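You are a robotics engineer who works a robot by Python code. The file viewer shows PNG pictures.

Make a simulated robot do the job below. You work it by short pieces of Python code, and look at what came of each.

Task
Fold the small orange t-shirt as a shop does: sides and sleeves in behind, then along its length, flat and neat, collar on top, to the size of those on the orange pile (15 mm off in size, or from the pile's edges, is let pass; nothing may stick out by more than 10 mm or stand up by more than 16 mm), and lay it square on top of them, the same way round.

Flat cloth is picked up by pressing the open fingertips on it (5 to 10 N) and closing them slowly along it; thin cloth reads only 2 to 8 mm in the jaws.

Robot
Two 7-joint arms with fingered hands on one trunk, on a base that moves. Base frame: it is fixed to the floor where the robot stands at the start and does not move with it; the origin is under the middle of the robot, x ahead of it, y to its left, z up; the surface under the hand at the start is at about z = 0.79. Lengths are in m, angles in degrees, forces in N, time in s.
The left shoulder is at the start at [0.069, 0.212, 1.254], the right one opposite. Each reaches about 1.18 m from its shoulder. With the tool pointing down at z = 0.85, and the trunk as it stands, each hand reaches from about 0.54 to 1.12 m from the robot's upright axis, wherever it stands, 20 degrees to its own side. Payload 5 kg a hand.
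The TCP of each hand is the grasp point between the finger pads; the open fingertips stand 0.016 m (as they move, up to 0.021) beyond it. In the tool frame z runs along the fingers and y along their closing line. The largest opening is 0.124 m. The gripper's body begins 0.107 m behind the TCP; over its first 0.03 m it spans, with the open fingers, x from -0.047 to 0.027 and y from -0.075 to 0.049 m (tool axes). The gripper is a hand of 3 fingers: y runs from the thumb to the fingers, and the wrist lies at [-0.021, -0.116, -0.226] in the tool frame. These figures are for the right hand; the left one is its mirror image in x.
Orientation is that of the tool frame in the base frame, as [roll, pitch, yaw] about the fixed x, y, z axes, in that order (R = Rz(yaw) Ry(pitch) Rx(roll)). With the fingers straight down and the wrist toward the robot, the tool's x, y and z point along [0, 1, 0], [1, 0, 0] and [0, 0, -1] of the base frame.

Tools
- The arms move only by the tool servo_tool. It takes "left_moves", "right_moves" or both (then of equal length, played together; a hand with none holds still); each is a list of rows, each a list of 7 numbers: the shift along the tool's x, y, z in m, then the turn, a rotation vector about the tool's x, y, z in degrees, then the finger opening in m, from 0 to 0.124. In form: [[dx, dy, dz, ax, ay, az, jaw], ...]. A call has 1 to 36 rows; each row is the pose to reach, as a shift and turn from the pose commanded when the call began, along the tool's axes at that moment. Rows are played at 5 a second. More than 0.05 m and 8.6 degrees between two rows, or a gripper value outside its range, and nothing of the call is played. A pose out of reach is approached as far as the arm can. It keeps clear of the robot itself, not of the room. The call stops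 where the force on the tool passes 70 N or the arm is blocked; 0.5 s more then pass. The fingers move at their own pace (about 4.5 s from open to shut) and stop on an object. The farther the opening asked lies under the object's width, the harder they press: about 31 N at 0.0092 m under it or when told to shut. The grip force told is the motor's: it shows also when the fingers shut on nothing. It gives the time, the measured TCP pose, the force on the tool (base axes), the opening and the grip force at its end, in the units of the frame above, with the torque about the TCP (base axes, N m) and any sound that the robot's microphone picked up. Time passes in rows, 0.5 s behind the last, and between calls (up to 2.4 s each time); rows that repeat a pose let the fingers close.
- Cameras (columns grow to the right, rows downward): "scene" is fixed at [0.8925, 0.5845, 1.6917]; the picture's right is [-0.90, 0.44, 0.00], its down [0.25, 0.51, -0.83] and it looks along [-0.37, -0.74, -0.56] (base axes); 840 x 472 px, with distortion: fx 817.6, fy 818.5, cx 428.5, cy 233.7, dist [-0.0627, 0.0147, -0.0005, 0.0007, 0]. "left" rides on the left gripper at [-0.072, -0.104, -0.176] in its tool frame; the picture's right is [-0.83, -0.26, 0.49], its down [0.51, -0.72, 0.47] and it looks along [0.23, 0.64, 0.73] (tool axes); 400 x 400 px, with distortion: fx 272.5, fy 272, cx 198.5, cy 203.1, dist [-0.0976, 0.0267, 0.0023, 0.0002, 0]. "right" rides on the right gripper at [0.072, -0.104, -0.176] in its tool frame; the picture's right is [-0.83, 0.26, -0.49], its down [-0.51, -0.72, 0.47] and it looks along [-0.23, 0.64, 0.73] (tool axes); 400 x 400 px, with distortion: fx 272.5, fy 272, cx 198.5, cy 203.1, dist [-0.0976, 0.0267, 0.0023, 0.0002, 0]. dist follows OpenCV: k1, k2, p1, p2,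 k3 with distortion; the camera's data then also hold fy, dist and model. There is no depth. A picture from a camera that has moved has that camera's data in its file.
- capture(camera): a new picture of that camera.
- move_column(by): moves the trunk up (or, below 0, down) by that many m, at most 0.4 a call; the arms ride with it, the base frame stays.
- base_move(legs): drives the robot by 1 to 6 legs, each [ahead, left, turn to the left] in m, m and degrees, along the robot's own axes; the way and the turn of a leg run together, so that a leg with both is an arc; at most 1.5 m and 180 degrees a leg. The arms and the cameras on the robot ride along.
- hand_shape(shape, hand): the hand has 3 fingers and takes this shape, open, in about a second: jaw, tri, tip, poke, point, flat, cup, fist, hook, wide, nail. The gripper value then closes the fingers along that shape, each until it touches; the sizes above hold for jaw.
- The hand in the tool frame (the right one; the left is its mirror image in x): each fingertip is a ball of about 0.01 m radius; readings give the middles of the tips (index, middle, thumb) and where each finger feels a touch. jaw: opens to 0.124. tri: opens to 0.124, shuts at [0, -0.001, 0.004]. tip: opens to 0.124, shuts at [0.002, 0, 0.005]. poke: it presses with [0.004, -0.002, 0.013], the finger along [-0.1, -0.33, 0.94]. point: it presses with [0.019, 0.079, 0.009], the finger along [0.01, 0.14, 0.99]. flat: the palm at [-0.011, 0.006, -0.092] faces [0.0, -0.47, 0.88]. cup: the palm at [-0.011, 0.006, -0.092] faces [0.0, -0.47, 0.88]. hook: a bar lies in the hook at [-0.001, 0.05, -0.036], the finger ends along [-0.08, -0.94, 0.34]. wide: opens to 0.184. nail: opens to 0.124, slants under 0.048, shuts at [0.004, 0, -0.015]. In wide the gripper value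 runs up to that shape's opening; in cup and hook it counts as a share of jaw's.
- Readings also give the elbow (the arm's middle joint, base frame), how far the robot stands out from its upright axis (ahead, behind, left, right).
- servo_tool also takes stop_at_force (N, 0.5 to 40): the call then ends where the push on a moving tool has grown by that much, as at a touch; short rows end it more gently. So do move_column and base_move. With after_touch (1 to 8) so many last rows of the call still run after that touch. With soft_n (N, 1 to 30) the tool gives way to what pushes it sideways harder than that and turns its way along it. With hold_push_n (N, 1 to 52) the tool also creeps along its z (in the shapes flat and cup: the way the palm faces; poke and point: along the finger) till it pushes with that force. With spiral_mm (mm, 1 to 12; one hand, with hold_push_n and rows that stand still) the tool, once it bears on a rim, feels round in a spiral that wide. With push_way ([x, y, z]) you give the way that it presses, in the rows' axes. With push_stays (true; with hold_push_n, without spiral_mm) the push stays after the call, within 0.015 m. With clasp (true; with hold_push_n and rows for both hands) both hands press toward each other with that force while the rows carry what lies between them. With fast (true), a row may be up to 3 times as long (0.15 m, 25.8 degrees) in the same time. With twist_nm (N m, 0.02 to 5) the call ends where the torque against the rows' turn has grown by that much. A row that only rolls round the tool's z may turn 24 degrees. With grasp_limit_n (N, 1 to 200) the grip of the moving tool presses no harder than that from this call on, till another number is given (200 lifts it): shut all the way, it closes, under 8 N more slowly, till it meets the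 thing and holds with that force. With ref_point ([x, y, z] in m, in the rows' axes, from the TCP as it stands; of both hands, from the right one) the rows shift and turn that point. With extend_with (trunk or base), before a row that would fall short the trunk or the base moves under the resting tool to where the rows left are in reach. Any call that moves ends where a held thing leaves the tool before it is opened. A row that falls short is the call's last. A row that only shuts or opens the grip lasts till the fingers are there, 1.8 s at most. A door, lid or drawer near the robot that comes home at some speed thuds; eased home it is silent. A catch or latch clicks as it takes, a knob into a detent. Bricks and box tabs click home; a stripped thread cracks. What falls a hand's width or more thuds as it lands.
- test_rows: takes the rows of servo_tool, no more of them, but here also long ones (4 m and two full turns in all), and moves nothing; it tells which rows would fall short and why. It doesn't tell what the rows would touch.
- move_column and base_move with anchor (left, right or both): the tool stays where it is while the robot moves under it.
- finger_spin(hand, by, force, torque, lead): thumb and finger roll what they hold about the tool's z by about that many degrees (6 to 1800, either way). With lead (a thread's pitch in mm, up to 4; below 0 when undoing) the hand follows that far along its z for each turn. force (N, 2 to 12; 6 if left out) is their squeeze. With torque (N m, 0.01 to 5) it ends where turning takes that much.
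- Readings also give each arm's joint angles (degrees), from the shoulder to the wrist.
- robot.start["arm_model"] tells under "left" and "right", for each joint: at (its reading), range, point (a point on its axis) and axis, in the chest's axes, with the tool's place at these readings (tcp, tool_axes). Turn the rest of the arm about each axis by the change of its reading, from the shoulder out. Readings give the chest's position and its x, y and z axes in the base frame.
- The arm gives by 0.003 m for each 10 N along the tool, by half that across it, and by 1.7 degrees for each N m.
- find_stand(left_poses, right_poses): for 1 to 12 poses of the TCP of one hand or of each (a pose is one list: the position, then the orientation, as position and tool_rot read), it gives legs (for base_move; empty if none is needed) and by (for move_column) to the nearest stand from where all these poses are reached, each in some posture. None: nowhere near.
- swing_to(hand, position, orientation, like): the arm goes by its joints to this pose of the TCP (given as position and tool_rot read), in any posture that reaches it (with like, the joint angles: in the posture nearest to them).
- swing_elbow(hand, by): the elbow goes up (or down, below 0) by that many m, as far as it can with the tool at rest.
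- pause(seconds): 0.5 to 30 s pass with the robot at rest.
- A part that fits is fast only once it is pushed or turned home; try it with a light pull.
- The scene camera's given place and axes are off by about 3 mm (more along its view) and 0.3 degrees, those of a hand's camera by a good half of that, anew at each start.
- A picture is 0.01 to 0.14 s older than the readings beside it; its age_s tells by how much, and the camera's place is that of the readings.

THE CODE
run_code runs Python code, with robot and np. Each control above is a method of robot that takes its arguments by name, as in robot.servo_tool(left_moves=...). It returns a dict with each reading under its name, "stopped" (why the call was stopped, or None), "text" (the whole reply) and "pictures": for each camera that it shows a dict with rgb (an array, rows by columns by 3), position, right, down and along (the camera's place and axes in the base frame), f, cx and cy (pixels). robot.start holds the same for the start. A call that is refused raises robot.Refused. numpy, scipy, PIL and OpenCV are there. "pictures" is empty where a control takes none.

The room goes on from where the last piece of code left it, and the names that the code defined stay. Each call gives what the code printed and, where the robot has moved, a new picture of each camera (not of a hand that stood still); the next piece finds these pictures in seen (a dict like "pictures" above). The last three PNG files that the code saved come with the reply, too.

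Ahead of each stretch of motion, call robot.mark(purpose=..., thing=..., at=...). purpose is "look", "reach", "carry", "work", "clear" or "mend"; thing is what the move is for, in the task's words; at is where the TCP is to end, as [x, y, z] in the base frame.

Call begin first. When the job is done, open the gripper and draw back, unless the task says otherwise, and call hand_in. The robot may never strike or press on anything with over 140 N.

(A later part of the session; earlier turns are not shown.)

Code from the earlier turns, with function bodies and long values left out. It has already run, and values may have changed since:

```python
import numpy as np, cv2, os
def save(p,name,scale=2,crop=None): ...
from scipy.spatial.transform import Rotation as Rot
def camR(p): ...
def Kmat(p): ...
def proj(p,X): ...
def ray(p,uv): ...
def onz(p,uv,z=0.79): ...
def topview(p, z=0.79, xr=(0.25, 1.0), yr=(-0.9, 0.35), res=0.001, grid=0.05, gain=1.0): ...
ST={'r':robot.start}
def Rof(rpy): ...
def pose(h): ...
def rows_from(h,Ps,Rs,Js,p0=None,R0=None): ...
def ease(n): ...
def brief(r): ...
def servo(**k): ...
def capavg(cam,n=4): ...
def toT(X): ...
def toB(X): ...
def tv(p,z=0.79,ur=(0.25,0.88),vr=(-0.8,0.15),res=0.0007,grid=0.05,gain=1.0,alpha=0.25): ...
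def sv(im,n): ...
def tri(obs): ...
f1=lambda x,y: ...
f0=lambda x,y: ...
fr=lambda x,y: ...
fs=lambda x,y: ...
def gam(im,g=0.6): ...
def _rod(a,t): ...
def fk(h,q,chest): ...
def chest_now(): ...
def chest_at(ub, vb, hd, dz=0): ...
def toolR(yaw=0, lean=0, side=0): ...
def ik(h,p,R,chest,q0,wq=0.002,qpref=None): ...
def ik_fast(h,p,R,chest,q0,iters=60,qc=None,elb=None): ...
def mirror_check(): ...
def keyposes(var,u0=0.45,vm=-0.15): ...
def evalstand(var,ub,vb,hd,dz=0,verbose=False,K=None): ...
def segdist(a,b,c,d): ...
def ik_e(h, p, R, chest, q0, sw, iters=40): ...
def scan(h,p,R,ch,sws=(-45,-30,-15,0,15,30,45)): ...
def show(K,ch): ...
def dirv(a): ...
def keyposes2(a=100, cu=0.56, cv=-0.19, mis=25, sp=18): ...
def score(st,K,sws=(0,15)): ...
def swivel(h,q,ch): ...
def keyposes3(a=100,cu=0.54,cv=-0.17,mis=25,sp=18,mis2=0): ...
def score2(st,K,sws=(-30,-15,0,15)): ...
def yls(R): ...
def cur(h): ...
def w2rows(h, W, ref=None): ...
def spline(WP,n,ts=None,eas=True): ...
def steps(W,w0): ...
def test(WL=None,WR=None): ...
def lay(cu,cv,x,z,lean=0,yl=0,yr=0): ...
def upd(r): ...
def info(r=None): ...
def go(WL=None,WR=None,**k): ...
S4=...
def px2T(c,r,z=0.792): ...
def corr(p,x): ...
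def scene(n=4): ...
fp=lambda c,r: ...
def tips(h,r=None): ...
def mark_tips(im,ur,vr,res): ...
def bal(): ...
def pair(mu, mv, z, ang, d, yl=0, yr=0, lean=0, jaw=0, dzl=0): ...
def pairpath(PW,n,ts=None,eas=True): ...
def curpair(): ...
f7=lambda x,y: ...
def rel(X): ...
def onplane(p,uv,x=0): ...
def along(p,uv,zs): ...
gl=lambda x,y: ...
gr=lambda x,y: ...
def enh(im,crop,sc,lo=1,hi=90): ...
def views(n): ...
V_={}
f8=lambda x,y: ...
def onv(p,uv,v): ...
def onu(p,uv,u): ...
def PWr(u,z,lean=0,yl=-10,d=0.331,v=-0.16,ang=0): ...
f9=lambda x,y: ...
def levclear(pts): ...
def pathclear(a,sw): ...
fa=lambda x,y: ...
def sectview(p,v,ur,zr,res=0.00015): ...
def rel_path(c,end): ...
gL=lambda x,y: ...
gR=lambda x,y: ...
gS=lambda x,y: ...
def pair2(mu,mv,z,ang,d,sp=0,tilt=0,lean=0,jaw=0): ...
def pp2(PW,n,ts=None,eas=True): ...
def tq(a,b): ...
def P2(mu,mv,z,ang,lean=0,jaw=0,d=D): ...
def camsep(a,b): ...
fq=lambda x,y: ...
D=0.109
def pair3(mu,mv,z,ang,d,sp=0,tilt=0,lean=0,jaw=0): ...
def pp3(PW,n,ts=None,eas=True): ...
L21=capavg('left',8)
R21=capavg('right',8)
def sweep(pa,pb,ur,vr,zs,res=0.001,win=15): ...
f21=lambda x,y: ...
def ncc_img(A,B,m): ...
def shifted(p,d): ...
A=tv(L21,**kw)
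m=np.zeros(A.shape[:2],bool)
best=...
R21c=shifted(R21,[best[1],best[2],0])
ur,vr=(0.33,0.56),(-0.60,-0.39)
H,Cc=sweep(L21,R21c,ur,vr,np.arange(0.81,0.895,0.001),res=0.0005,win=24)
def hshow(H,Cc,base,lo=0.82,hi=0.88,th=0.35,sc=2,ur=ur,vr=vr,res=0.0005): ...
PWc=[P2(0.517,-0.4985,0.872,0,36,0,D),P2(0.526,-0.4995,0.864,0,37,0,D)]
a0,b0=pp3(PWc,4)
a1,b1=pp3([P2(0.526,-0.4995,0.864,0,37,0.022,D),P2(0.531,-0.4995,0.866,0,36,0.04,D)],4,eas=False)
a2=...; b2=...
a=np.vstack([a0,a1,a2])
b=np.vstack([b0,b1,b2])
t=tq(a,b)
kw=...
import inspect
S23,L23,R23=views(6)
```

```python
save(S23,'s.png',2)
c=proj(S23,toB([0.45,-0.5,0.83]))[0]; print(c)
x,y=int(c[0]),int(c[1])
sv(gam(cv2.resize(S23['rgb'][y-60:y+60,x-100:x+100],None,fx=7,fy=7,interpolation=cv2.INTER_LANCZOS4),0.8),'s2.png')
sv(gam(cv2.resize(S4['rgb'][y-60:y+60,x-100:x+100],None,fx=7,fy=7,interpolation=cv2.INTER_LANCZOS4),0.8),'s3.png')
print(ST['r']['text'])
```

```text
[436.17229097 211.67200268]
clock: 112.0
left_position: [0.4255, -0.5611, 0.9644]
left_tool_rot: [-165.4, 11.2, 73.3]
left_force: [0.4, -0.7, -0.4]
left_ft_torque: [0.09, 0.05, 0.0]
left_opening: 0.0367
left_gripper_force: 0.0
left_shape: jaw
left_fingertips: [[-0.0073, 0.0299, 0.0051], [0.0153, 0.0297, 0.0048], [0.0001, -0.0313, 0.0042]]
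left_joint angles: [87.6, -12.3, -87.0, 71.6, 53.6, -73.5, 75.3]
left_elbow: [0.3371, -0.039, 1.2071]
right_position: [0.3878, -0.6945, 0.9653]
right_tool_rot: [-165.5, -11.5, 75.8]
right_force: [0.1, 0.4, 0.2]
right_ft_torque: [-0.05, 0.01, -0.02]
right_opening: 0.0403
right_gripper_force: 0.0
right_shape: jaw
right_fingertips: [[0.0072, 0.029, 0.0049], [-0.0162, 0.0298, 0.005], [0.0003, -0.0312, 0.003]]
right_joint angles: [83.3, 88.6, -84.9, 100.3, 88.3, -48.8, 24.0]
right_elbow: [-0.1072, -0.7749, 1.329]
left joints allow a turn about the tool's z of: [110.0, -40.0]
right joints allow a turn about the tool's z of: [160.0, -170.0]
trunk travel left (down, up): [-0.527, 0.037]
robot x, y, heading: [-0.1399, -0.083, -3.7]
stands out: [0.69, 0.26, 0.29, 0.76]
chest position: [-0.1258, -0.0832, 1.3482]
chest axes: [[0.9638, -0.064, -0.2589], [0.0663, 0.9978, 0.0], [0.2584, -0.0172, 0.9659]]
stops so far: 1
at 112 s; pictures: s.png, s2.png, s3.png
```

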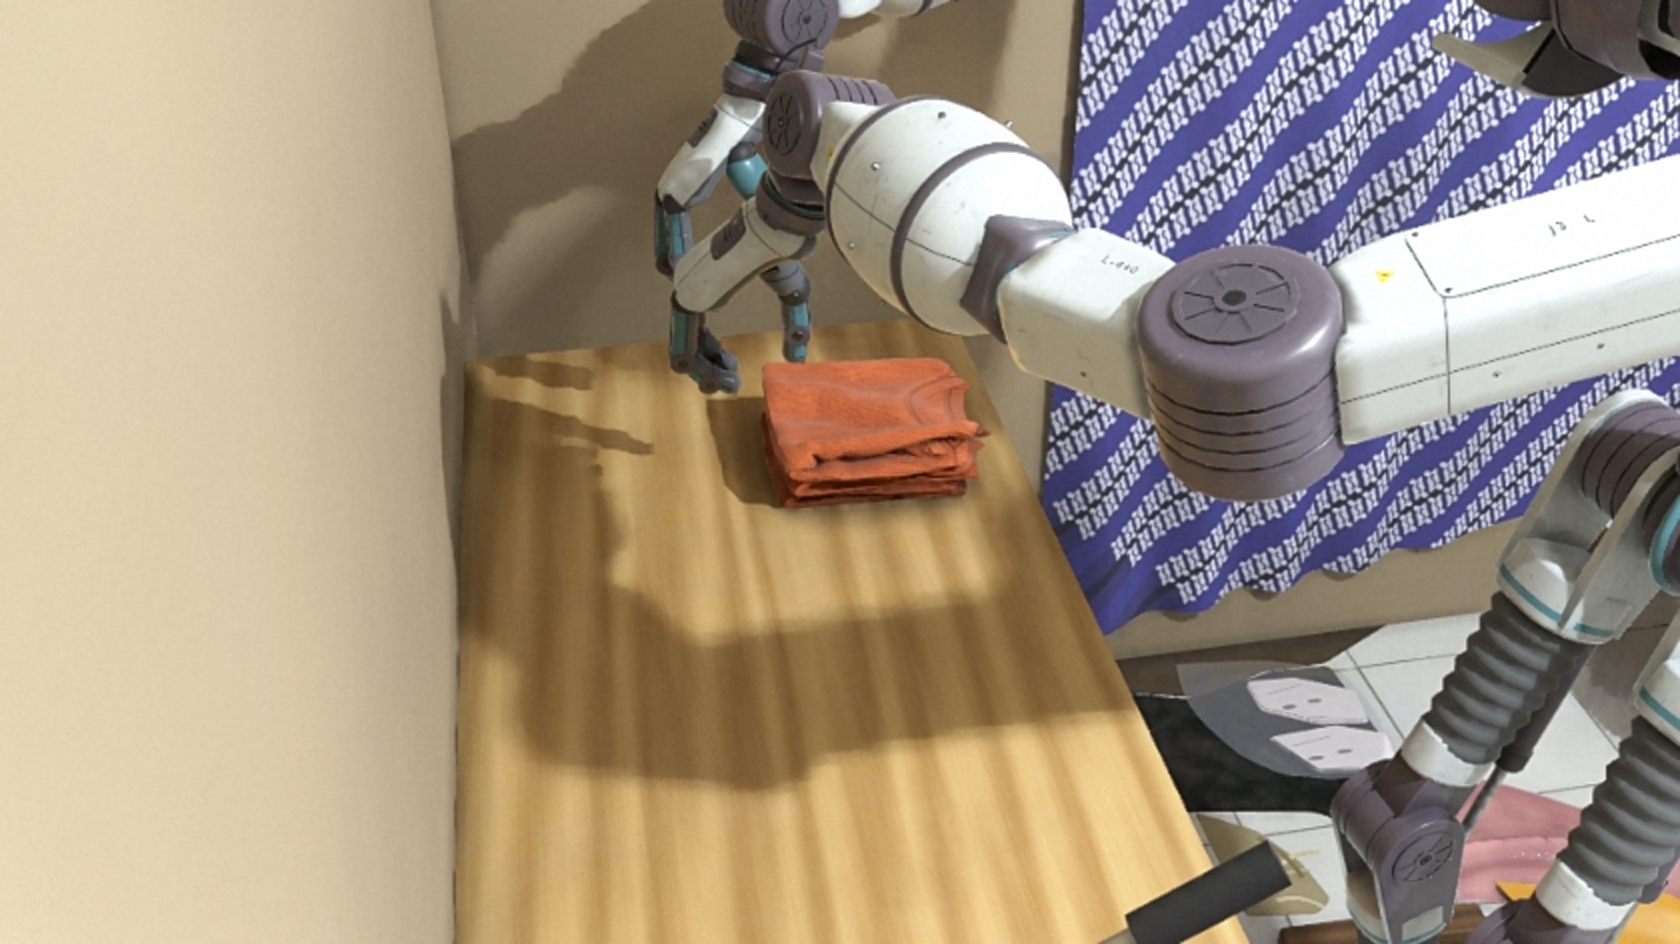

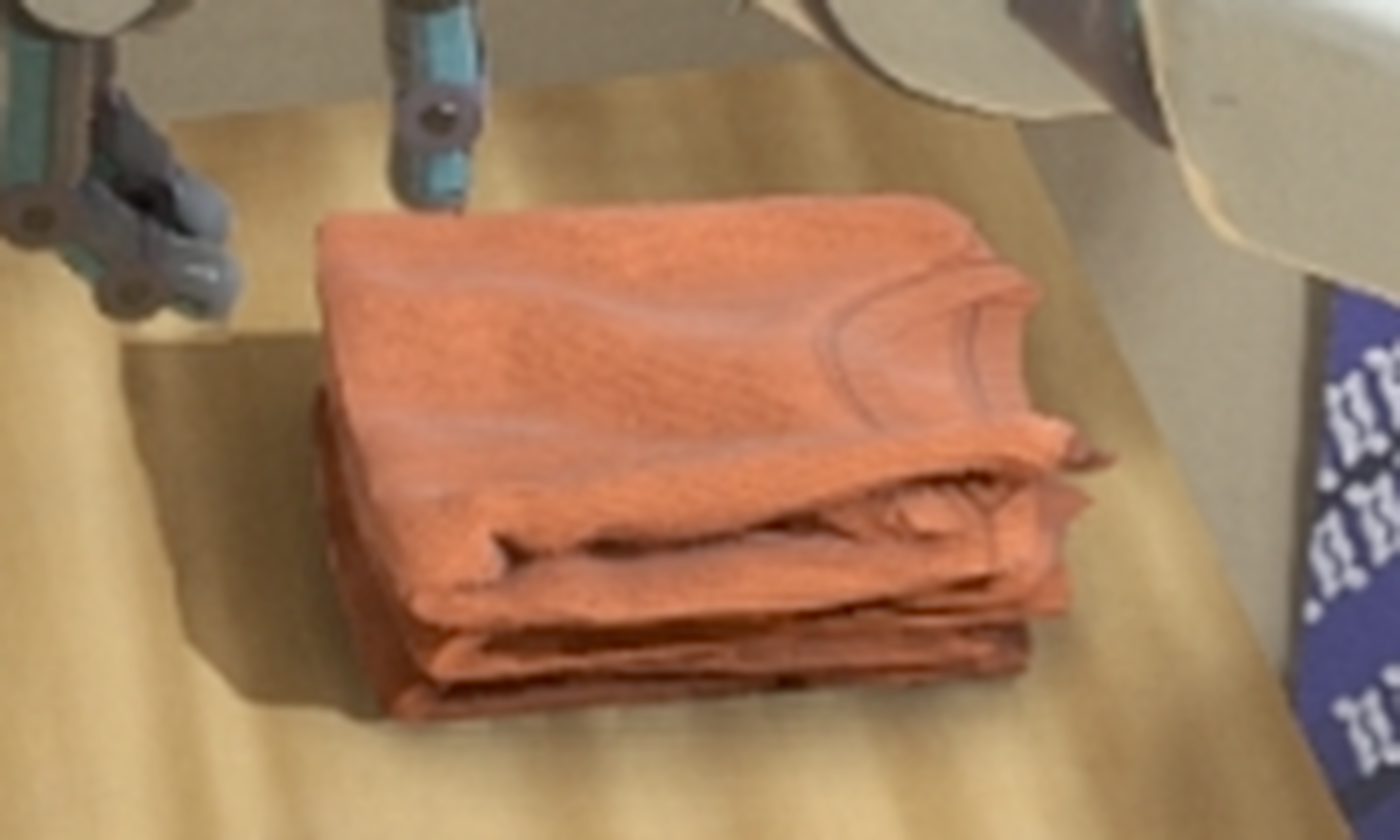

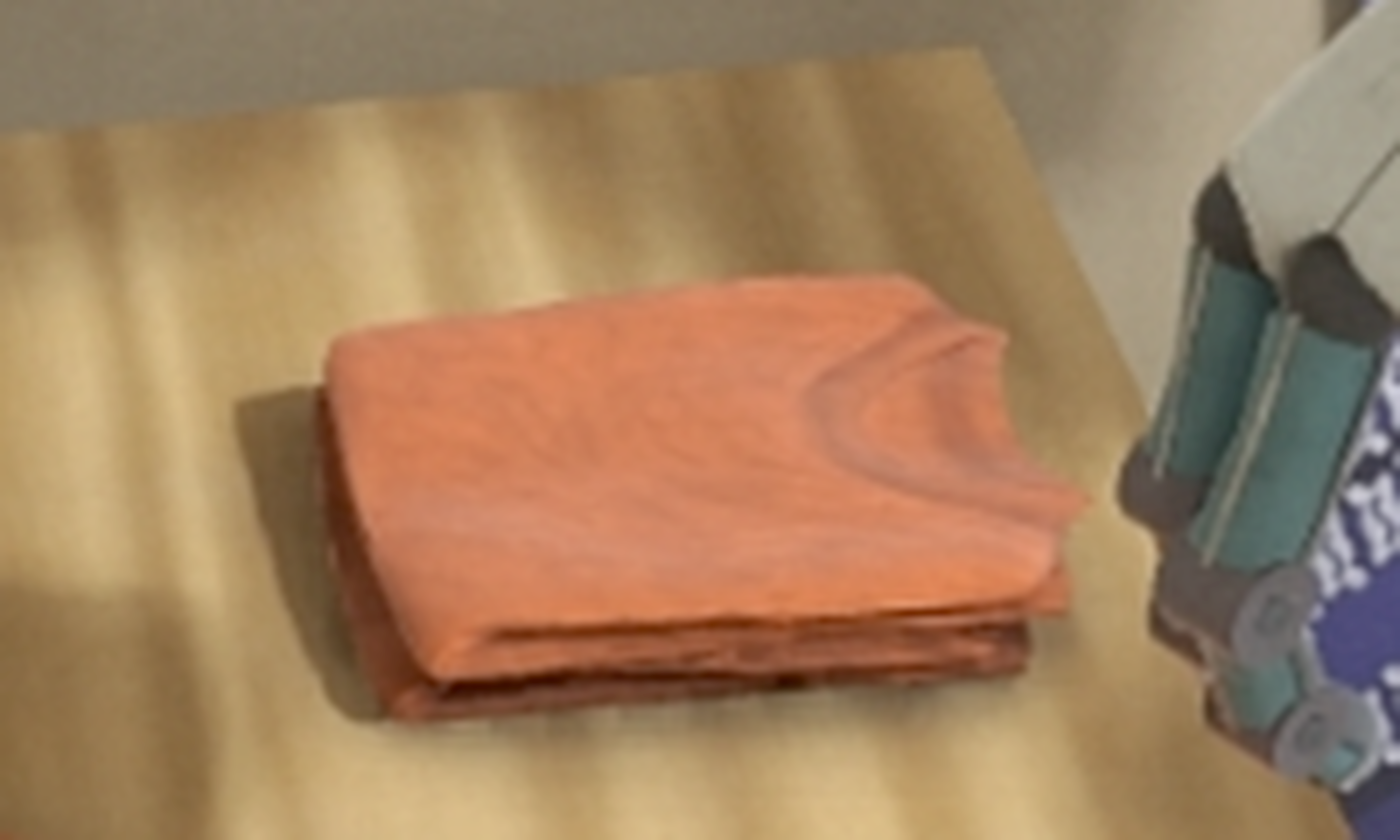

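```python
robot.mark(purpose="reach", thing="folded orange t-shirt, to pat it flat", at=[float(x) for x in ST['r']['right_position']])
r=upd(robot.hand_shape(shape='flat',hand='right')); info()
n_=np.array([0,-0.47,0.88]); n_/=np.linalg.norm(n_); a_=np.array([0,n_[2],-n_[1]]); palm=np.array([-0.011,0.006,-0.092])
for t in r['right_fingertips']:
    d=np.array(t)-palm; print('x %.3f along %.3f normal %.3f'%(d[0],d@a_,d@n_))
S24,L24,R24=views(7)
c=proj(S24,toB([0.56,-0.565,1.02]))[0]; x,y=int(c[0]),int(c[1])
sv(gam(cv2.resize(S24['rgb'][max(0,y-110):y+90,x-130:x+130],None,fx=5,fy=5,interpolation=cv2.INTER_LANCZOS4),0.8),'s2.png')
```

```text
clock: 112.9
left_force: [0.3, -0.7, -0.3]
left_ft_torque: [0.09, 0.04, -0.01]
left_opening: 0.0367
left_gripper_force: 0.0
left_fingertips: [[-0.0073, 0.0299, 0.0051], [0.0153, 0.0297, 0.0048], [0.0001, -0.0313, 0.0042]]
left_joint angles: [87.6, -12.3, -87.0, 71.7, 53.5, -73.5, 75.3]
right_force: [0.3, 0.0, 0.0]
right_ft_torque: [0.01, 0.02, -0.01]
right_opening: 0.1191
right_gripper_force: 0.1
right_fingertips: [[0.0156, 0.1158, -0.0268], [-0.0156, 0.1294, -0.0212], [0.0557, 0.0673, -0.0572]]
right_joint angles: [83.4, 88.6, -84.9, 100.3, 88.4, -48.8, 24.0]
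stops so far: 1
left pose [0.5612, -0.426, 0.9646, -4.001, 14.2129, -11.6617, 0.0367] elbow [0.335 0.053 1.207] swivel -15
right pose [0.5608, -0.5645, 0.9654, 4.2982, 14.2954, 11.9761, 0.1191] elbow [ 0.105 -0.775  1.329] swivel 11
x 0.027 along 0.128 normal 0.006
x -0.005 along 0.142 normal 0.004
x 0.067 along 0.070 normal 0.002
at 113 s; pictures: scene, right, h.png, s2.png
```

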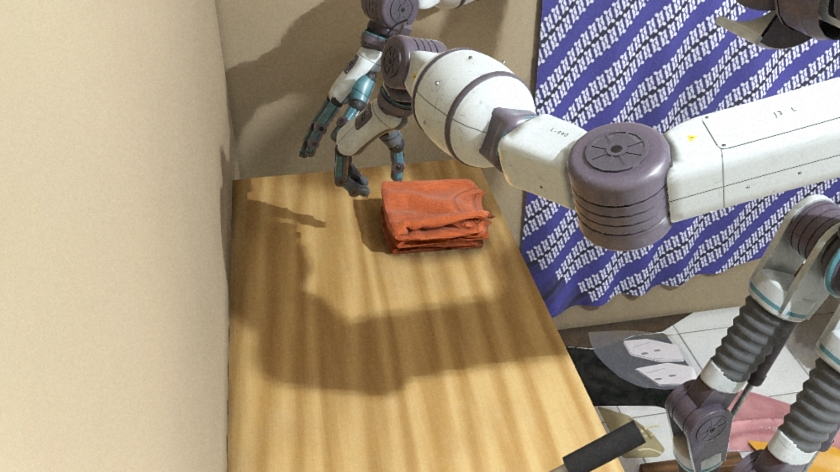

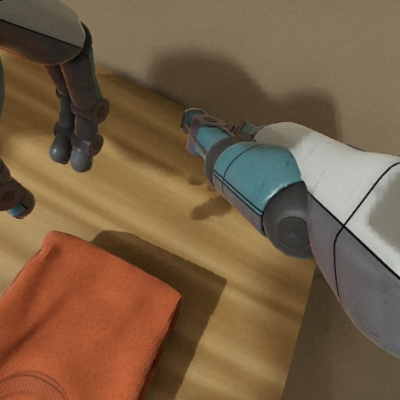

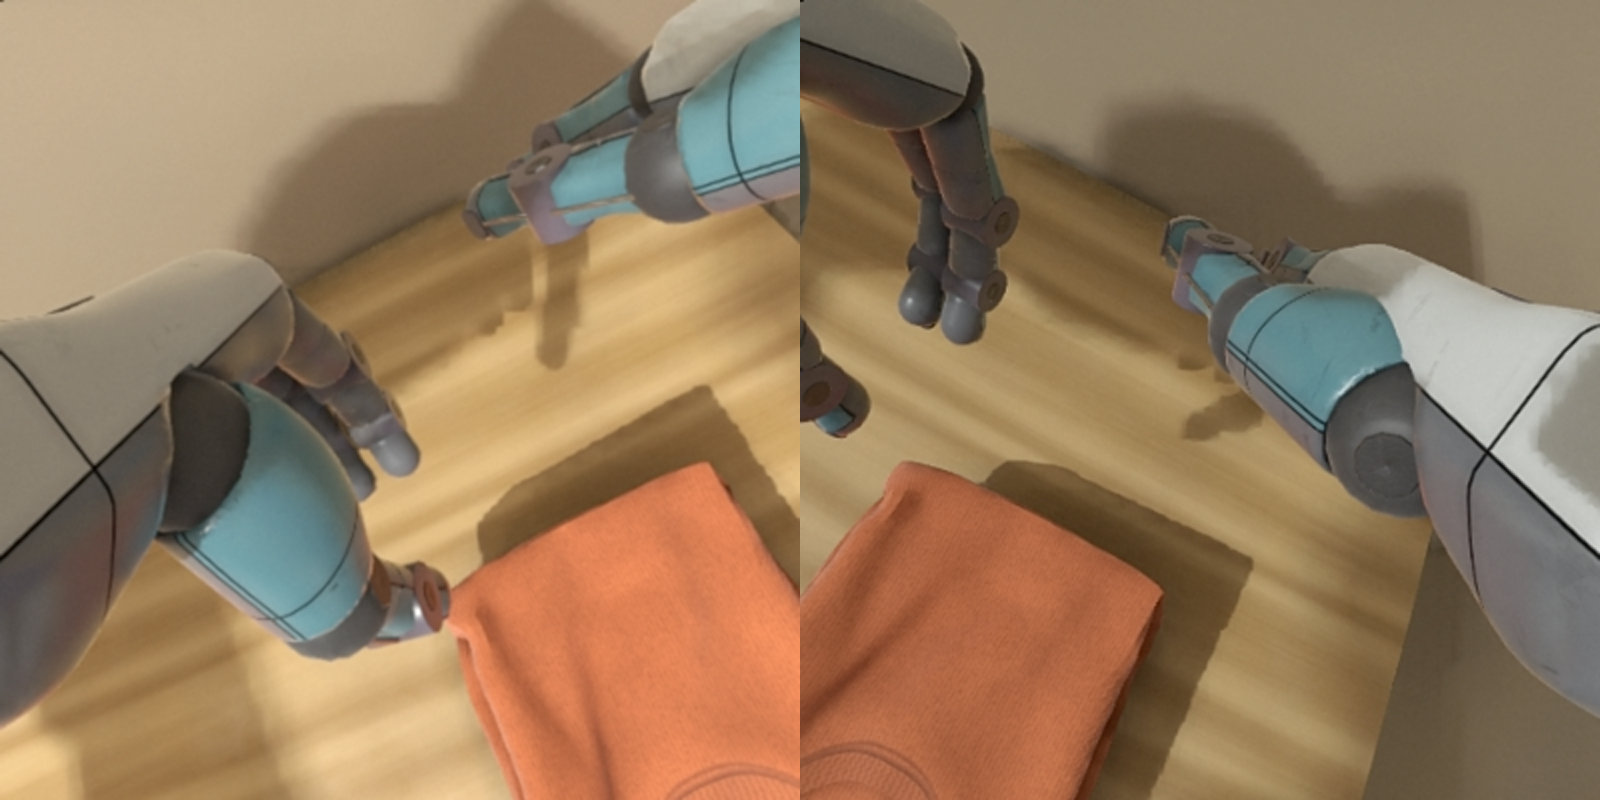

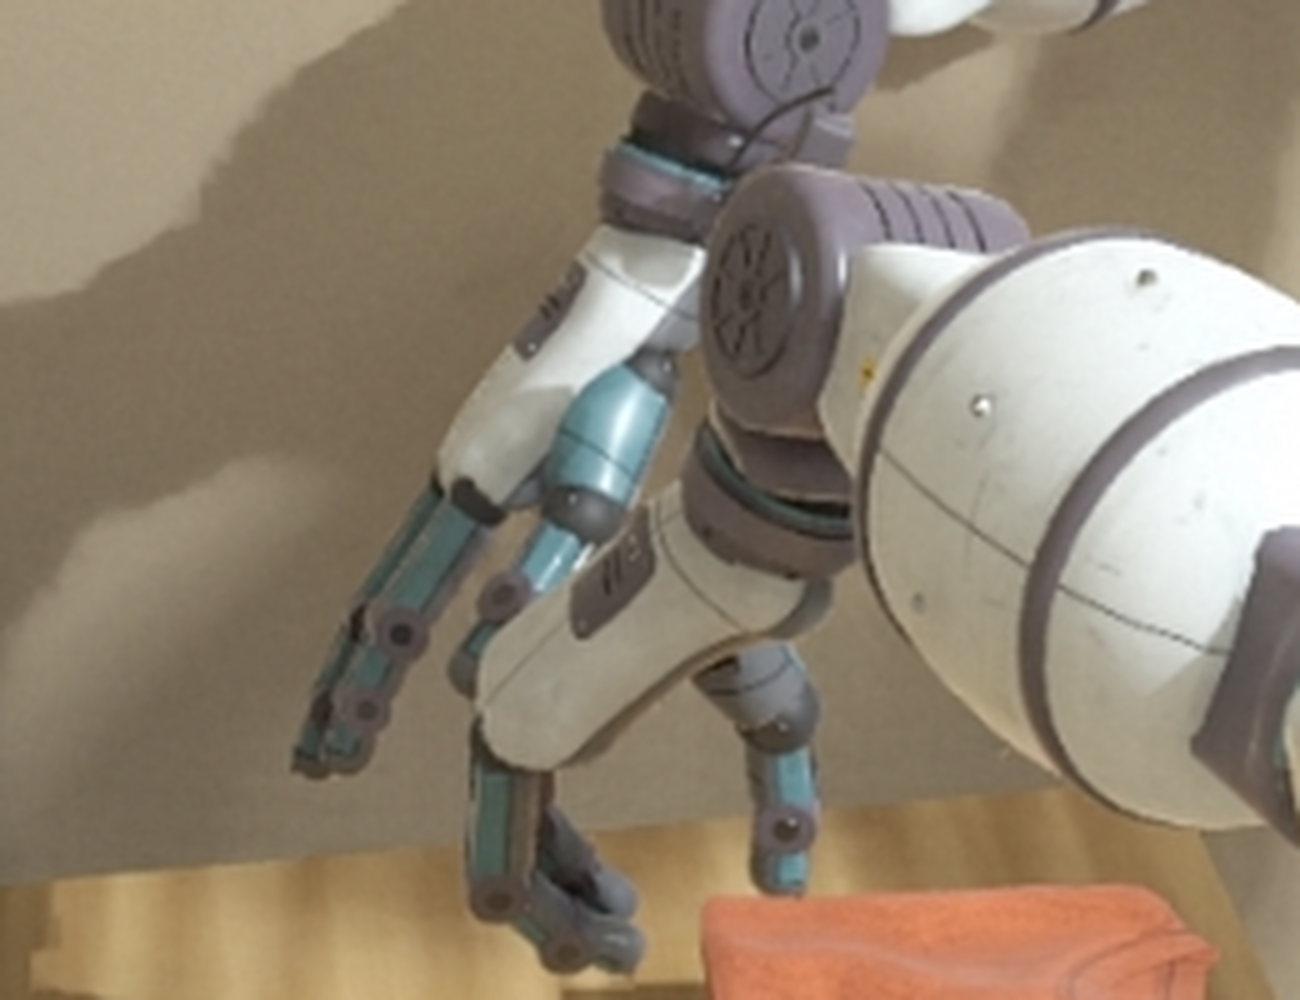

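```python
def palmpose(u,v,zc,yaw=0,lean=-28,side=0,jaw=0.1191):
    # zc: height of contact plane (palm point + 0.015 along the normal)
    R=toolR(yaw,lean,side); P=toB([u,v,zc])-R.apply(n_)*0.015
    return np.r_[toT(P-R.apply(palm)),yaw,lean,side,jaw]
JF=0.124
h1=palmpose(0.392,-0.452,0.882,jaw=JF); print(h1)
mid=palmpose(0.45,-0.52,0.965,yaw=2,lean=-8,side=6,jaw=JF); print(mid)
r0=cur('right'); r0[6]=JF
N=18
WR=spline([r0,mid,h1],N,[0,1,2])
l0=cur('left'); l1=np.array([0.47,-0.29,0.975,-25,12,-5,0.06]); l2=np.array([0.33,-0.19,0.94,-45,10,0,0.08])
WL=spline([l0,l1,l2],N,[0,0.8,2])
print(steps(WL) if False else '')
print('camsep',camsep(WL,WR))
for sw in (-15,0,15): print(sw,pathclear(WL,sw))
def handpts(w,h,flat=False):
    R=toolR(*w[3:6]); s=1 if h=='right' else -1
    P=[[0.072,-0.104,-0.176],[-0.021,-0.116,-0.226],[0,0,-0.11],[0,-0.05,-0.13]]
    P+= [[0.0156,0.1158,-0.0268],[-0.0156,0.1294,-0.0212],[0.0557,0.0673,-0.0572]] if flat else [[0,0.04,0.005],[0,-0.04,0.005],[0,0.06,-0.08]]
    P=np.array(P)*[s,1,1]; return toT(toB(w[:3])+R.apply(P))
print([round(np.linalg.norm(handpts(a,'left')[:,None]-handpts(b,'right',True)[None],axis=2).min(),3) for a,b in zip(WL,WR)])
print([round(handpts(b,'right',True)[:,2].min(),3) for b in WR])
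test(WL,WR)
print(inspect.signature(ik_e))
q=ST['r']['right_joint angles']
for w in WR[2::3]:
    q,err,mg,pts=ik_e('right',toB(w[:3]),toolR(*w[3:6]),chest_now(),q,11); print(np.round(q),np.round(err,4),mg.min().round())
q=ST['r']['left_joint angles']
for w in WL[2::3]:
    q,err,mg,pts=ik_e('left',toB(w[:3]),toolR(*w[3:6]),chest_now(),q,-15); print(np.round(q),np.round(err,4),mg.min().round())
print([j['range'] for j in robot.start['arm_model']['right']['joints']] if 'joints' in robot.start['arm_model']['right'] else robot.start['arm_model']['right'])
```

```text
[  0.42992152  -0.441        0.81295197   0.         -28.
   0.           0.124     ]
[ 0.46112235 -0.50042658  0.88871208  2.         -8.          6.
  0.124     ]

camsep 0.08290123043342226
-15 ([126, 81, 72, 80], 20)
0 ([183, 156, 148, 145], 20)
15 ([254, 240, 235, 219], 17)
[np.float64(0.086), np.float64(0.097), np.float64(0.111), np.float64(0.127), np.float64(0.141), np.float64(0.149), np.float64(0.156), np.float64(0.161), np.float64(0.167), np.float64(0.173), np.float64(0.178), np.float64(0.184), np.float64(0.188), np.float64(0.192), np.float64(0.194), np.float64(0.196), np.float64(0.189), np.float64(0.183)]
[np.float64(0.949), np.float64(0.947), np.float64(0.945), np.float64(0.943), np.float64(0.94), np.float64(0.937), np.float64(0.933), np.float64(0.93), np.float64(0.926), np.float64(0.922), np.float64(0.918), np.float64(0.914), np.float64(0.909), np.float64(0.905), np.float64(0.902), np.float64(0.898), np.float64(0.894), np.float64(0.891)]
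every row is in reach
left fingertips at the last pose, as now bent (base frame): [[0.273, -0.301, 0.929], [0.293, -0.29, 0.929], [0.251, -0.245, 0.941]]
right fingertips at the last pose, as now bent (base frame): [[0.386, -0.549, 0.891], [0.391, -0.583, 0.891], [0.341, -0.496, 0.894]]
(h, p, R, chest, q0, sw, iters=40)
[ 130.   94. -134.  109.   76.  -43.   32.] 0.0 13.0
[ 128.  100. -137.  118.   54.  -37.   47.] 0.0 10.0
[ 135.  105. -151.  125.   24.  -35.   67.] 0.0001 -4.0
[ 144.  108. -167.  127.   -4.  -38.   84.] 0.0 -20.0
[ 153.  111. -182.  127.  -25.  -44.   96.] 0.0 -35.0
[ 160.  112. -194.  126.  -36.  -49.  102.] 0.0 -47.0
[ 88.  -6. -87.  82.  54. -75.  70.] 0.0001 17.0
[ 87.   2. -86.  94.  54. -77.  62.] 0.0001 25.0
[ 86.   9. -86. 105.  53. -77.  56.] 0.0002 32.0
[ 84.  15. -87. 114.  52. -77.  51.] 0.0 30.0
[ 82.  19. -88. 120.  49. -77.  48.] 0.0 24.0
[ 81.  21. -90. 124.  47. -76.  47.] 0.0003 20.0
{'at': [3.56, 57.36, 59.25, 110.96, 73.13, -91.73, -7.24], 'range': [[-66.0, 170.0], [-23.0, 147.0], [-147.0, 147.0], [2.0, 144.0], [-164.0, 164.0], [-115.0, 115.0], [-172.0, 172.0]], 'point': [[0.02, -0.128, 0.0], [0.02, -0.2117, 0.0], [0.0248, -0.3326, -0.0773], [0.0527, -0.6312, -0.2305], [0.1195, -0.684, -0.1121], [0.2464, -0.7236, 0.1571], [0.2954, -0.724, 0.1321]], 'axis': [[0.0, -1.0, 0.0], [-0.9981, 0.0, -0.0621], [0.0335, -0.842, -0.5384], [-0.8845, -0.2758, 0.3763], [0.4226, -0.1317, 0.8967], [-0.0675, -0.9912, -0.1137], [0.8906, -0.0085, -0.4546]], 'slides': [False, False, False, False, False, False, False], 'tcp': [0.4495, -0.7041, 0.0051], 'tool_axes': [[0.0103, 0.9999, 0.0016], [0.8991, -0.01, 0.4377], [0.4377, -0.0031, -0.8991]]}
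at 113 s; pictures: scene
```

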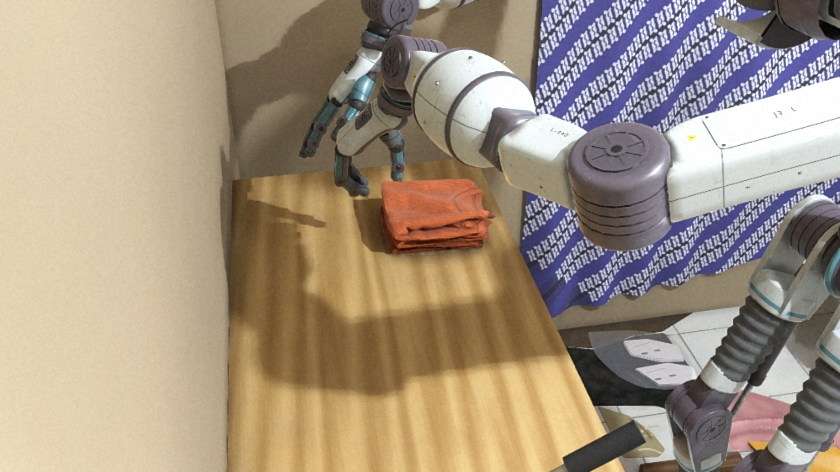

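```python
for name,w in [('left edge',h1),('right edge',palmpose(0.41,-0.56,0.86))]:
  print(name)
  for sw in (-60,-45,-30,-15,0,11,25,40):
    best=None
    for q0 in ([3.56,57.36,59.25,110.96,73.13,-91.73,-7.24],[20,50,20,120,0,-30,50],[-20,60,40,120,20,-30,50],ST['r']['right_joint angles']):
        q,err,mg,pts=ik_e('right',toB(w[:3]),toolR(*w[3:6]),chest_now(),q0,sw)
        if err<0.002 and (best is None or mg.min()>best[1]): best=(q,mg.min(),pts)
    if best: print(sw,np.round(best[0]),round(best[1]),'elbow',toT(best[2][3]).round(3))
```

```text
left edge
-60 [-15.   8.  23. 126.  21. -35.  -3.] 18 elbow [-0.219 -0.439  0.916]
-45 [-19.  20.  16. 126.   6. -32.  22.] 18 elbow [-0.216 -0.534  0.954]
-30 [-22.  33.  10. 126. -11. -32.  48.] 18 elbow [-0.19  -0.619  1.003]
-15 [-24.  46.   3. 126. -24. -36.  71.] 18 elbow [-0.144 -0.69   1.061]
0 [-24.  58.  -5. 126. -33. -43.  90.] 18 elbow [-0.081 -0.741  1.123]
11 [-20.  68. -14. 126. -37. -49. 102.] 18 elbow [-0.026 -0.764  1.168]
25 [ -2.  79. -38. 126. -39. -57. 115.] 18 elbow [ 0.052 -0.773  1.223]
40 [-104.   99.   57.  126.  -39.  -65.  127.] -38 elbow [ 0.138 -0.759  1.276]
right edge
-60 [ -9.   8.  36. 115.  45. -37. -27.] 29 elbow [-0.181 -0.435  0.901]
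-45 [-16.  18.  29. 115.  37. -29.  -9.] 29 elbow [-0.2  -0.52  0.94]
-30 [-21.  29.  22. 115.  20. -22.  18.] 29 elbow [-0.199 -0.601  0.992]
-15 [-26.  41.  16. 115.  -7. -21.  54.] 29 elbow [-0.175 -0.672  1.052]
0 [-30.  53.  10. 115. -29. -25.  86.] 29 elbow [-0.132 -0.729  1.117]
11 [-33.  61.   6. 115. -39. -30. 103.] 29 elbow [-0.089 -0.759  1.164]
25 [-34.  73.  -1. 115. -45. -39. 119.] 29 elbow [-0.024 -0.781  1.222]
40 [-20.  85. -23. 115. -48. -48. 132.] 29 elbow [ 0.055 -0.784  1.277]
at 113 s; pictures: none, as the robot has not moved
```

```python
q0=np.array(ST['r']['right_joint angles'])
HP=np.array([[0.072,-0.104,-0.176],[-0.021,-0.116,-0.226],[-0.011,0.006,-0.092],[0.0156,0.1158,-0.0268],[-0.0156,0.1294,-0.0212],[0.0557,0.0673,-0.0572]])
for zc,sw in [(0.91,-10),(0.93,-10)]:
    h0=palmpose(0.392,-0.452,zc,jaw=JF)
    q1,err,mg,pts=ik_e('right',toB(h0[:3]),toolR(*h0[3:6]),chest_now(),[-24,46,3,126,-24,-36,71],sw); print(q1.round(),err,mg.min())
    for t in np.linspace(0,1,11):
        pp,RR,pts,_=fk('right',q0+(q1-q0)*t,chest_now())
        P=toT(pp+HP@RR.T)
        print('%.1f'%t,'palm',P[2].round(3),'tip',P[4].round(3),'minz %.3f'%P[:,2].min(),yls(Rot.from_matrix(RR)).round(),'elbow',toT(pts[3]).round(2))
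```

```text
[-26.  51.   4. 129. -24. -40.  76.] 8.857260589731938e-05 15.276674555108315
0.0 palm [ 0.591 -0.591  1.049] tip [ 0.692 -0.573  0.951] minz 0.951 [ 4. 14. 12.] elbow [ 0.11 -0.78  1.33]
0.1 palm [ 0.595 -0.543  1.018] tip [ 0.698 -0.524  0.923] minz 0.923 [ 8. 13.  7.] elbow [ 0.13 -0.77  1.31]
0.2 palm [ 0.591 -0.494  0.988] tip [ 0.699 -0.473  0.897] minz 0.897 [11. 10.  4.] elbow [ 0.14 -0.76  1.28]
0.3 palm [ 0.581 -0.448  0.96 ] tip [ 0.693 -0.423  0.876] minz 0.876 [13.  6.  3.] elbow [ 0.15 -0.75  1.24]
0.4 palm [ 0.564 -0.41   0.937] tip [ 0.681 -0.38   0.861] minz 0.861 [15.  2.  2.] elbow [ 0.14 -0.74  1.21]
0.5 palm [ 0.543 -0.382  0.92 ] tip [ 0.666 -0.35   0.855] minz 0.855 [15. -3.  3.] elbow [ 0.12 -0.73  1.17]
0.6 palm [ 0.519 -0.367  0.909] tip [ 0.647 -0.336  0.856] minz 0.856 [14. -8.  3.] elbow [ 0.09 -0.73  1.13]
0.7 palm [ 0.492 -0.368  0.904] tip [ 0.626 -0.342  0.863] minz 0.863 [ 11. -13.   4.] elbow [ 0.05 -0.73  1.11]
0.8 palm [ 0.463 -0.384  0.905] tip [ 0.601 -0.366  0.876] minz 0.876 [  7. -18.   4.] elbow [-0.   -0.72  1.09]
0.9 palm [ 0.43  -0.413  0.912] tip [ 0.571 -0.406  0.895] minz 0.895 [  3. -23.   3.] elbow [-0.06 -0.72  1.08]
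1.0 palm [ 0.392 -0.452  0.925] tip [ 0.534 -0.457  0.92 ] minz 0.919 [  0. -28.   0.] elbow [-0.13 -0.72  1.09]
[-27.  52.   6. 131. -21. -41.  74.] 0.0004241916550603575 13.092394198278527
0.0 palm [ 0.591 -0.591  1.049] tip [ 0.692 -0.573  0.951] minz 0.951 [ 4. 14. 12.] elbow [ 0.11 -0.78  1.33]
0.1 palm [ 0.594 -0.541  1.02 ] tip [ 0.697 -0.522  0.924] minz 0.924 [ 8. 13.  7.] elbow [ 0.13 -0.77  1.31]
0.2 palm [ 0.589 -0.491  0.99 ] tip [ 0.696 -0.469  0.899] minz 0.899 [11. 10.  4.] elbow [ 0.14 -0.76  1.28]
0.3 palm [ 0.578 -0.445  0.964] tip [ 0.689 -0.418  0.879] minz 0.879 [14.  7.  3.] elbow [ 0.15 -0.75  1.25]
0.4 palm [ 0.56  -0.406  0.943] tip [ 0.677 -0.375  0.867] minz 0.867 [16.  2.  3.] elbow [ 0.14 -0.74  1.21]
0.5 palm [ 0.539 -0.378  0.928] tip [ 0.661 -0.345  0.862] minz 0.862 [16. -2.  3.] elbow [ 0.12 -0.74  1.17]
0.6 palm [ 0.515 -0.364  0.919] tip [ 0.643 -0.332  0.865] minz 0.865 [14. -8.  4.] elbow [ 0.09 -0.73  1.14]
0.7 palm [ 0.489 -0.366  0.917] tip [ 0.622 -0.338  0.875] minz 0.875 [ 11. -13.   4.] elbow [ 0.05 -0.73  1.11]
0.8 palm [ 0.46  -0.382  0.92 ] tip [ 0.598 -0.364  0.89 ] minz 0.890 [  7. -18.   4.] elbow [-0.   -0.73  1.09]
0.9 palm [ 0.428 -0.412  0.929] tip [ 0.569 -0.405  0.912] minz 0.912 [  3. -23.   3.] elbow [-0.06 -0.72  1.09]
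1.0 palm [ 0.392 -0.452  0.945] tip [ 0.534 -0.456  0.941] minz 0.939 [  0. -28.   0.] elbow [-0.13 -0.72  1.1 ]
at 113 s; pictures: none, as the robot has not moved
```

```python
def campose(h,w):
    s=1 if h=='right' else -1
    R=toolR(*w[3:6]); base=dict(L23 if h=='left' else R23)
    p0,R0=toB(V_[6]['st'] and np.array(toT(V_[6]['st'][h+'_position']))),Rof(V_[6]['st'][h+'_tool_rot'])
    D=R*R0.inv()
    base['position']=toB(w[:3])+D.apply(np.array(base['position'])-p0)
    for k in ('right','down','along'): base[k]=D.apply(base[k])
    return base
C4=np.array([[0.35,-0.41,0.85],[0.55,-0.41,0.85],[0.55,-0.58,0.85],[0.35,-0.58,0.85]])
for w in ([0.33,-0.19,0.94,-45,10,0],[0.36,-0.16,0.90,-45,0,0],[0.36,-0.16,0.88,-45,-10,0],[0.36,-0.16,0.88,-55,-10,0],[0.38,-0.18,0.86,-50,-15,0],[0.36,-0.18,0.86,-55,-20,0]):
    p=campose('left',np.array(w,float)); print(w,toT(p['position']).round(2),proj(p,toB(C4)).round().astype(int).tolist())
    for sw in (-15,0,10):
        q,err,mg,pts=ik_e('left',toB(w[:3]),toolR(*w[3:6]),chest_now(),[81,21,-90,124,47,-76,47],sw); print('   ',sw,q.round(),round(mg.min()),'lever %.3f'%levclear(pts),toT(pts[3]).round(2),toT(pts[5]).round(2))
```

```text
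[0.33, -0.19, 0.94, -45, 10, 0] [ 0.23 -0.19  1.13] [[274, 101], [157, 100], [193, 25], [305, 8]]
    -15 [ 81.  21. -90. 124.  47. -76.  47.] 20 lever 0.083 [0.26 0.32 1.16] [ 0.29 -0.12  1.18]
    0 [  95.   20. -103.  124.   50.  -66.   56.] 20 lever 0.142 [0.29 0.32 1.25] [ 0.29 -0.12  1.18]
    10 [ 103.   17. -111.  124.   51.  -59.   63.] 20 lever 0.191 [0.31 0.3  1.32] [ 0.29 -0.12  1.18]
[0.36, -0.16, 0.9, -45, 0, 0] [ 0.23 -0.14  1.08] [[307, 81], [184, 95], [222, 30], [337, 0]]
    -15 [ 76.  29. -91. 124.  36. -63.  43.] 20 lever 0.097 [0.21 0.37 1.13] [ 0.29 -0.06  1.13]
    0 [  90.   27. -106.  124.   35.  -55.   56.] 20 lever 0.118 [0.25 0.37 1.22] [ 0.29 -0.06  1.13]
    10 [  99.   24. -115.  124.   34.  -50.   66.] 20 lever 0.143 [0.28 0.35 1.28] [ 0.29 -0.06  1.13]
[0.36, -0.16, 0.88, -45, -10, 0] [ 0.21 -0.12  1.03] [[312, 90], [196, 112], [236, 56], [343, 21]]
    -15 [ 71.  33. -93. 125.  22. -53.  48.] 19 lever 0.107 [0.17 0.4  1.11] [ 0.27 -0.04  1.08]
    0 [  86.   31. -109.  125.   17.  -49.   64.] 19 lever 0.106 [0.23 0.39 1.19] [ 0.27 -0.04  1.08]
    10 [  95.   27. -118.  125.   13.  -46.   76.] 19 lever 0.116 [0.26 0.37 1.25] [ 0.27 -0.04  1.08]
[0.36, -0.16, 0.88, -55, -10, 0] [ 0.22 -0.09  1.03] [[279, 97], [170, 130], [202, 76], [296, 37]]
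    -15 [ 71.  34. -90. 123.  33. -47.  32.] 21 lever 0.093 [0.16 0.4  1.11] [ 0.29 -0.02  1.08]
    0 [  86.   32. -107.  123.   27.  -40.   49.] 21 lever 0.093 [0.22 0.4  1.2 ] [ 0.29 -0.02  1.08]
    10 [  95.   29. -117.  123.   20.  -36.   63.] 21 lever 0.103 [0.25 0.38 1.25] [ 0.29 -0.02  1.08]
[0.38, -0.18, 0.86, -50, -15, 0] [ 0.23 -0.11  1.  ] [[307, 95], [188, 129], [227, 76], [331, 34]]
    -15 [ 70.  32. -93. 120.  20. -43.  44.] 24 lever 0.096 [0.17 0.39 1.1 ] [ 0.29 -0.04  1.05]
    0 [  84.   30. -109.  120.   12.  -39.   63.] 24 lever 0.088 [0.22 0.38 1.18] [ 0.29 -0.04  1.05]
    10 [  93.   27. -119.  120.    5.  -38.   77.] 24 lever 0.096 [0.26 0.37 1.23] [ 0.29 -0.04  1.05]
[0.36, -0.18, 0.86, -55, -20, 0] [ 0.21 -0.09  0.99] [[281, 114], [176, 152], [213, 104], [304, 63]]
    -15 [ 67.  35. -93. 121.  18. -35.  40.] 23 lever 0.099 [0.14 0.41 1.09] [ 0.27 -0.02  1.03]
    0 [  82.   33. -110.  121.    4.  -32.   64.] 23 lever 0.086 [0.2  0.4  1.17] [ 0.27 -0.02  1.03]
    10 [  91.   29. -120.  121.   -6.  -33.   81.] 23 lever 0.087 [0.24 0.38 1.22] [ 0.27 -0.02  1.03]
at 113 s; pictures: none, as the robot has not moved
```

```python
SC=np.array(S23['position'])
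def segd(a,b,c,d,n=40):
    A=a+(b-a)*np.linspace(0,1,n)[:,None]; B=c+(d-c)*np.linspace(0,1,120)[:,None]
    return np.linalg.norm(A[:,None]-B[None],axis=2).min()
def occl(pts,tcp):
    T=toB(np.array([[u,v,z] for u in (0.34,0.45,0.56) for v,z in ((-0.40,0.8),(-0.58,0.87))]))
    return min(min(segd(pts[3],pts[5],SC,t)-0.06,segd(pts[5],tcp,SC,t)-0.06) for t in T)
h0=palmpose(0.392,-0.452,0.93,jaw=JF)
q1,err,mg,pts=ik_e('right',toB(h0[:3]),toolR(*h0[3:6]),chest_now(),[-24,46,3,126,-24,-36,71],-10)
SW=np.concatenate([toT(fk('right',q0+(q1-q0)*t,chest_now())[0]+HP@fk('right',q0+(q1-q0)*t,chest_now())[1].T) for t in np.linspace(0,1,21)])
for w in ([0.34,-0.19,1.06,-40,25,0],[0.33,-0.2,1.08,-35,30,0],[0.32,-0.2,1.08,-20,25,-15],[0.32,-0.21,1.10,-25,25,-20],[0.30,-0.21,1.04,-30,20,-20],[0.30,-0.20,1.00,-30,20,-15]):
    p=campose('left',np.array(w,float)); print(w,toT(p['position']).round(2),proj(p,toB(C4)).round().astype(int).tolist(),'swing dist %.3f'%np.linalg.norm(SW[:,None]-handpts(np.array(w,float),'left')[None],axis=2).min())
    for sw in (-25,-15,0):
        q,err,mg,pts=ik_e('left',toB(w[:3]),toolR(*w[3:6]),chest_now(),[81,21,-90,124,47,-76,47],sw); print('   ',sw,q.round(),round(mg.min()),'lever %.3f'%levclear(pts),'occl %.3f'%occl(pts,toB(w[:3])),toT(pts[3]).round(2),toT(pts[5]).round(2))
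```

```text
[0.34, -0.19, 1.06, -40, 25, 0] [ 0.28 -0.23  1.26] [[287, 114], [177, 90], [210, 9], [320, 19]] swing dist 0.117
    -25 [  82.   12.  -73.  118.   66. -102.   46.] 13 lever 0.062 occl 0.039 [0.3  0.25 1.17] [ 0.35 -0.17  1.31]
    -15 [ 91.  13. -81. 118.  71. -94.  49.] 21 lever 0.113 occl 0.039 [0.31 0.27 1.23] [ 0.35 -0.17  1.31]
    0 [103.  14. -92. 118.  78. -81.  52.] 26 lever 0.204 occl 0.039 [0.32 0.27 1.33] [ 0.35 -0.17  1.31]
[0.33, -0.2, 1.08, -35, 30, 0] [ 0.29 -0.26  1.28] [[284, 113], [177, 78], [216, -6], [326, 17]] swing dist 0.120
    -25 [  84.    8.  -72.  115.   70. -107.   52.] 8 lever 0.073 occl 0.046 [0.31 0.23 1.18] [ 0.35 -0.19  1.33]
    -15 [ 92.  10. -80. 115.  76. -99.  55.] 16 lever 0.123 occl 0.046 [0.32 0.24 1.24] [ 0.35 -0.19  1.33]
    0 [104.  11. -91. 115.  83. -86.  57.] 29 lever 0.214 occl 0.046 [0.33 0.25 1.34] [ 0.35 -0.19  1.33]
[0.32, -0.2, 1.08, -20, 25, -15] [ 0.3  -0.22  1.3 ] [[296, 167], [218, 94], [282, 43], [363, 107]] swing dist 0.127
    -25 [ 82.  17. -71. 123.  69. -95.  74.] 20 lever 0.073 occl 0.056 [0.28 0.29 1.17] [ 0.33 -0.12  1.32]
    -15 [ 90.  19. -79. 123.  74. -87.  76.] 21 lever 0.125 occl 0.056 [0.29 0.31 1.23] [ 0.33 -0.12  1.32]
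    0 [104.  20. -92. 123.  79. -73.  80.] 21 lever 0.217 occl 0.056 [0.3  0.32 1.33] [ 0.33 -0.12  1.32]
[0.32, -0.21, 1.1, -25, 25, -20] [ 0.3  -0.21  1.32] [[273, 177], [198, 109], [257, 61], [332, 121]] swing dist 0.130
    -25 [ 83.  17. -70. 122.  74. -91.  71.] 22 lever 0.080 occl 0.056 [0.28 0.3  1.18] [ 0.34 -0.11  1.33]
    -15 [ 91.  20. -78. 122.  78. -83.  73.] 22 lever 0.133 occl 0.056 [0.29 0.32 1.24] [ 0.34 -0.11  1.33]
    0 [104.  21. -91. 122.  84. -69.  75.] 22 lever 0.226 occl 0.056 [0.3  0.33 1.34] [ 0.34 -0.11  1.33]
[0.3, -0.21, 1.04, -30, 20, -20] [ 0.27 -0.2   1.25] [[265, 163], [178, 102], [235, 51], [321, 100]] swing dist 0.098
    -25 [ 78.  20. -74. 125.  65. -85.  65.] 19 lever 0.073 occl 0.074 [0.25 0.31 1.14] [ 0.32 -0.11  1.27]
    -15 [ 86.  22. -82. 125.  69. -77.  69.] 19 lever 0.113 occl 0.074 [0.27 0.33 1.2 ] [ 0.32 -0.11  1.27]
    0 [100.  22. -95. 125.  73. -64.  74.] 19 lever 0.195 occl 0.074 [0.29 0.34 1.3 ] [ 0.32 -0.11  1.27]
[0.3, -0.2, 1.0, -30, 20, -15] [ 0.26 -0.2   1.21] [[277, 138], [179, 80], [239, 21], [337, 65]] swing dist 0.099
    -25 [ 75.  20. -77. 125.  60. -87.  62.] 19 lever 0.069 occl 0.053 [0.25 0.31 1.12] [ 0.31 -0.11  1.24]
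    -15 [ 84.  22. -85. 125.  64. -79.  67.] 19 lever 0.100 occl 0.053 [0.27 0.32 1.19] [ 0.31 -0.11  1.24]
    0 [ 98.  21. -98. 125.  68. -66.  73.] 19 lever 0.175 occl 0.053 [0.29 0.33 1.28] [ 0.31 -0.11  1.24]
at 113 s; pictures: none, as the robot has not moved
```

```python
l0=cur('left'); l1=np.array([0.48,-0.33,1.04,-14,19,-13,0.06]); l2=np.array([0.33,-0.22,1.10,-28,25,-15,0.085])
WL=spline([l0,l1,l2],14,[0,0.95,2])
print(pathclear(WL,-15)); t=test(WL)
if t.startswith('every row'):
    robot.mark(purpose="clear", thing="small orange t-shirt", at=toB(l2[:3]).tolist())
    go(WL)
    print('lever',levclear(fk('left',ST['r']['left_joint angles'],chest_now())[2]))
    if ST['r']['stopped'] is None:
        robot.mark(purpose="reach", thing="folded orange t-shirt, to pat it flat", at=toB(h0[:3]).tolist())
        try:
            upd(robot.swing_to(hand='right',position=toB(h0[:3]).tolist(),orientation=toolR(*h0[3:6]).as_euler('xyz',degrees=True).tolist(),like=q1.round(1).tolist())); info()
        except robot.Refused as e: print('refused',e)
S25,L25,R25=views(8)
c=proj(S25,toB([0.42,-0.48,0.87]))[0]; x,y=int(c[0]),int(c[1])
sv(gam(cv2.resize(S25['rgb'][max(0,y-85):y+75,x-130:x+130],None,fx=6,fy=6,interpolation=cv2.INTER_LANCZOS4),0.8),'s2.png')
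```

```text
([149, 122, 124], 18)
every row is in reach
left fingertips at the last pose, as now bent (base frame): [[0.271, -0.325, 1.085], [0.284, -0.307, 1.079], [0.236, -0.281, 1.109]]
clock: 116.2
left_force: [0.7, -0.7, -0.6]
left_ft_torque: [0.08, 0.16, -0.07]
left_opening: 0.0835
left_gripper_force: 0.1
left_fingertips: [[-0.0089, 0.0503, 0.0055], [0.0158, 0.0516, 0.005], [0.0004, -0.0525, 0.0038]]
left_joint angles: [93.1, 16.4, -79.2, 118.7, 78.0, -84.9, 68.3]
right_force: [0.1, 0.1, 0.1]
right_ft_torque: [0.0, 0.03, 0.01]
right_opening: 0.0
right_gripper_force: 0.1
right_fingertips: [[0.0164, 0.1189, -0.0297], [-0.0142, 0.1306, -0.0241], [0.0522, 0.0691, -0.0583]]
right_joint angles: [83.3, 88.6, -85.0, 100.2, 88.3, -48.7, 23.9]
stops so far: 1
left pose [0.329, -0.2198, 1.0999, -27.9452, 24.725, -15.1141, 0.0835] elbow [0.307 0.29  1.254] swivel -14
right pose [0.5601, -0.5643, 0.9653, 4.3728, 14.3006, 11.873, 0.0] elbow [ 0.105 -0.775  1.329] swivel 11
lever 0.1383426770407869
clock: 123.2
left_force: [0.6, -0.7, -0.4]
left_ft_torque: [0.09, 0.13, -0.07]
left_opening: 0.0848
left_gripper_force: 0.0
left_fingertips: [[-0.0085, 0.0524, 0.0051], [0.0158, 0.0516, 0.005], [-0.0003, -0.0532, 0.0046]]
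left_joint angles: [93.2, 16.3, -79.2, 118.5, 78.2, -85.0, 68.3]
right_force: [-0.2, -0.4, -0.5]
right_ft_torque: [0.05, -0.09, 0.09]
right_opening: 0.0
right_gripper_force: 0.1
right_fingertips: [[0.0164, 0.1189, -0.0297], [-0.0142, 0.1306, -0.0241], [0.0522, 0.0691, -0.0583]]
right_joint angles: [-26.4, 48.8, 7.1, 130.9, -18.5, -40.1, 69.5]
stops so far: 1
left pose [0.3296, -0.2202, 1.0997, -27.8739, 24.8215, -15.1261, 0.0848] elbow [0.308 0.289 1.254] swivel -13
right pose [0.4297, -0.4409, 0.8609, 0.0532, -28.0, -0.1133, 0.0] elbow [-0.137 -0.709  1.086] swivel -13
at 123 s; pictures: scene, right, left, h.png, s2.png
```

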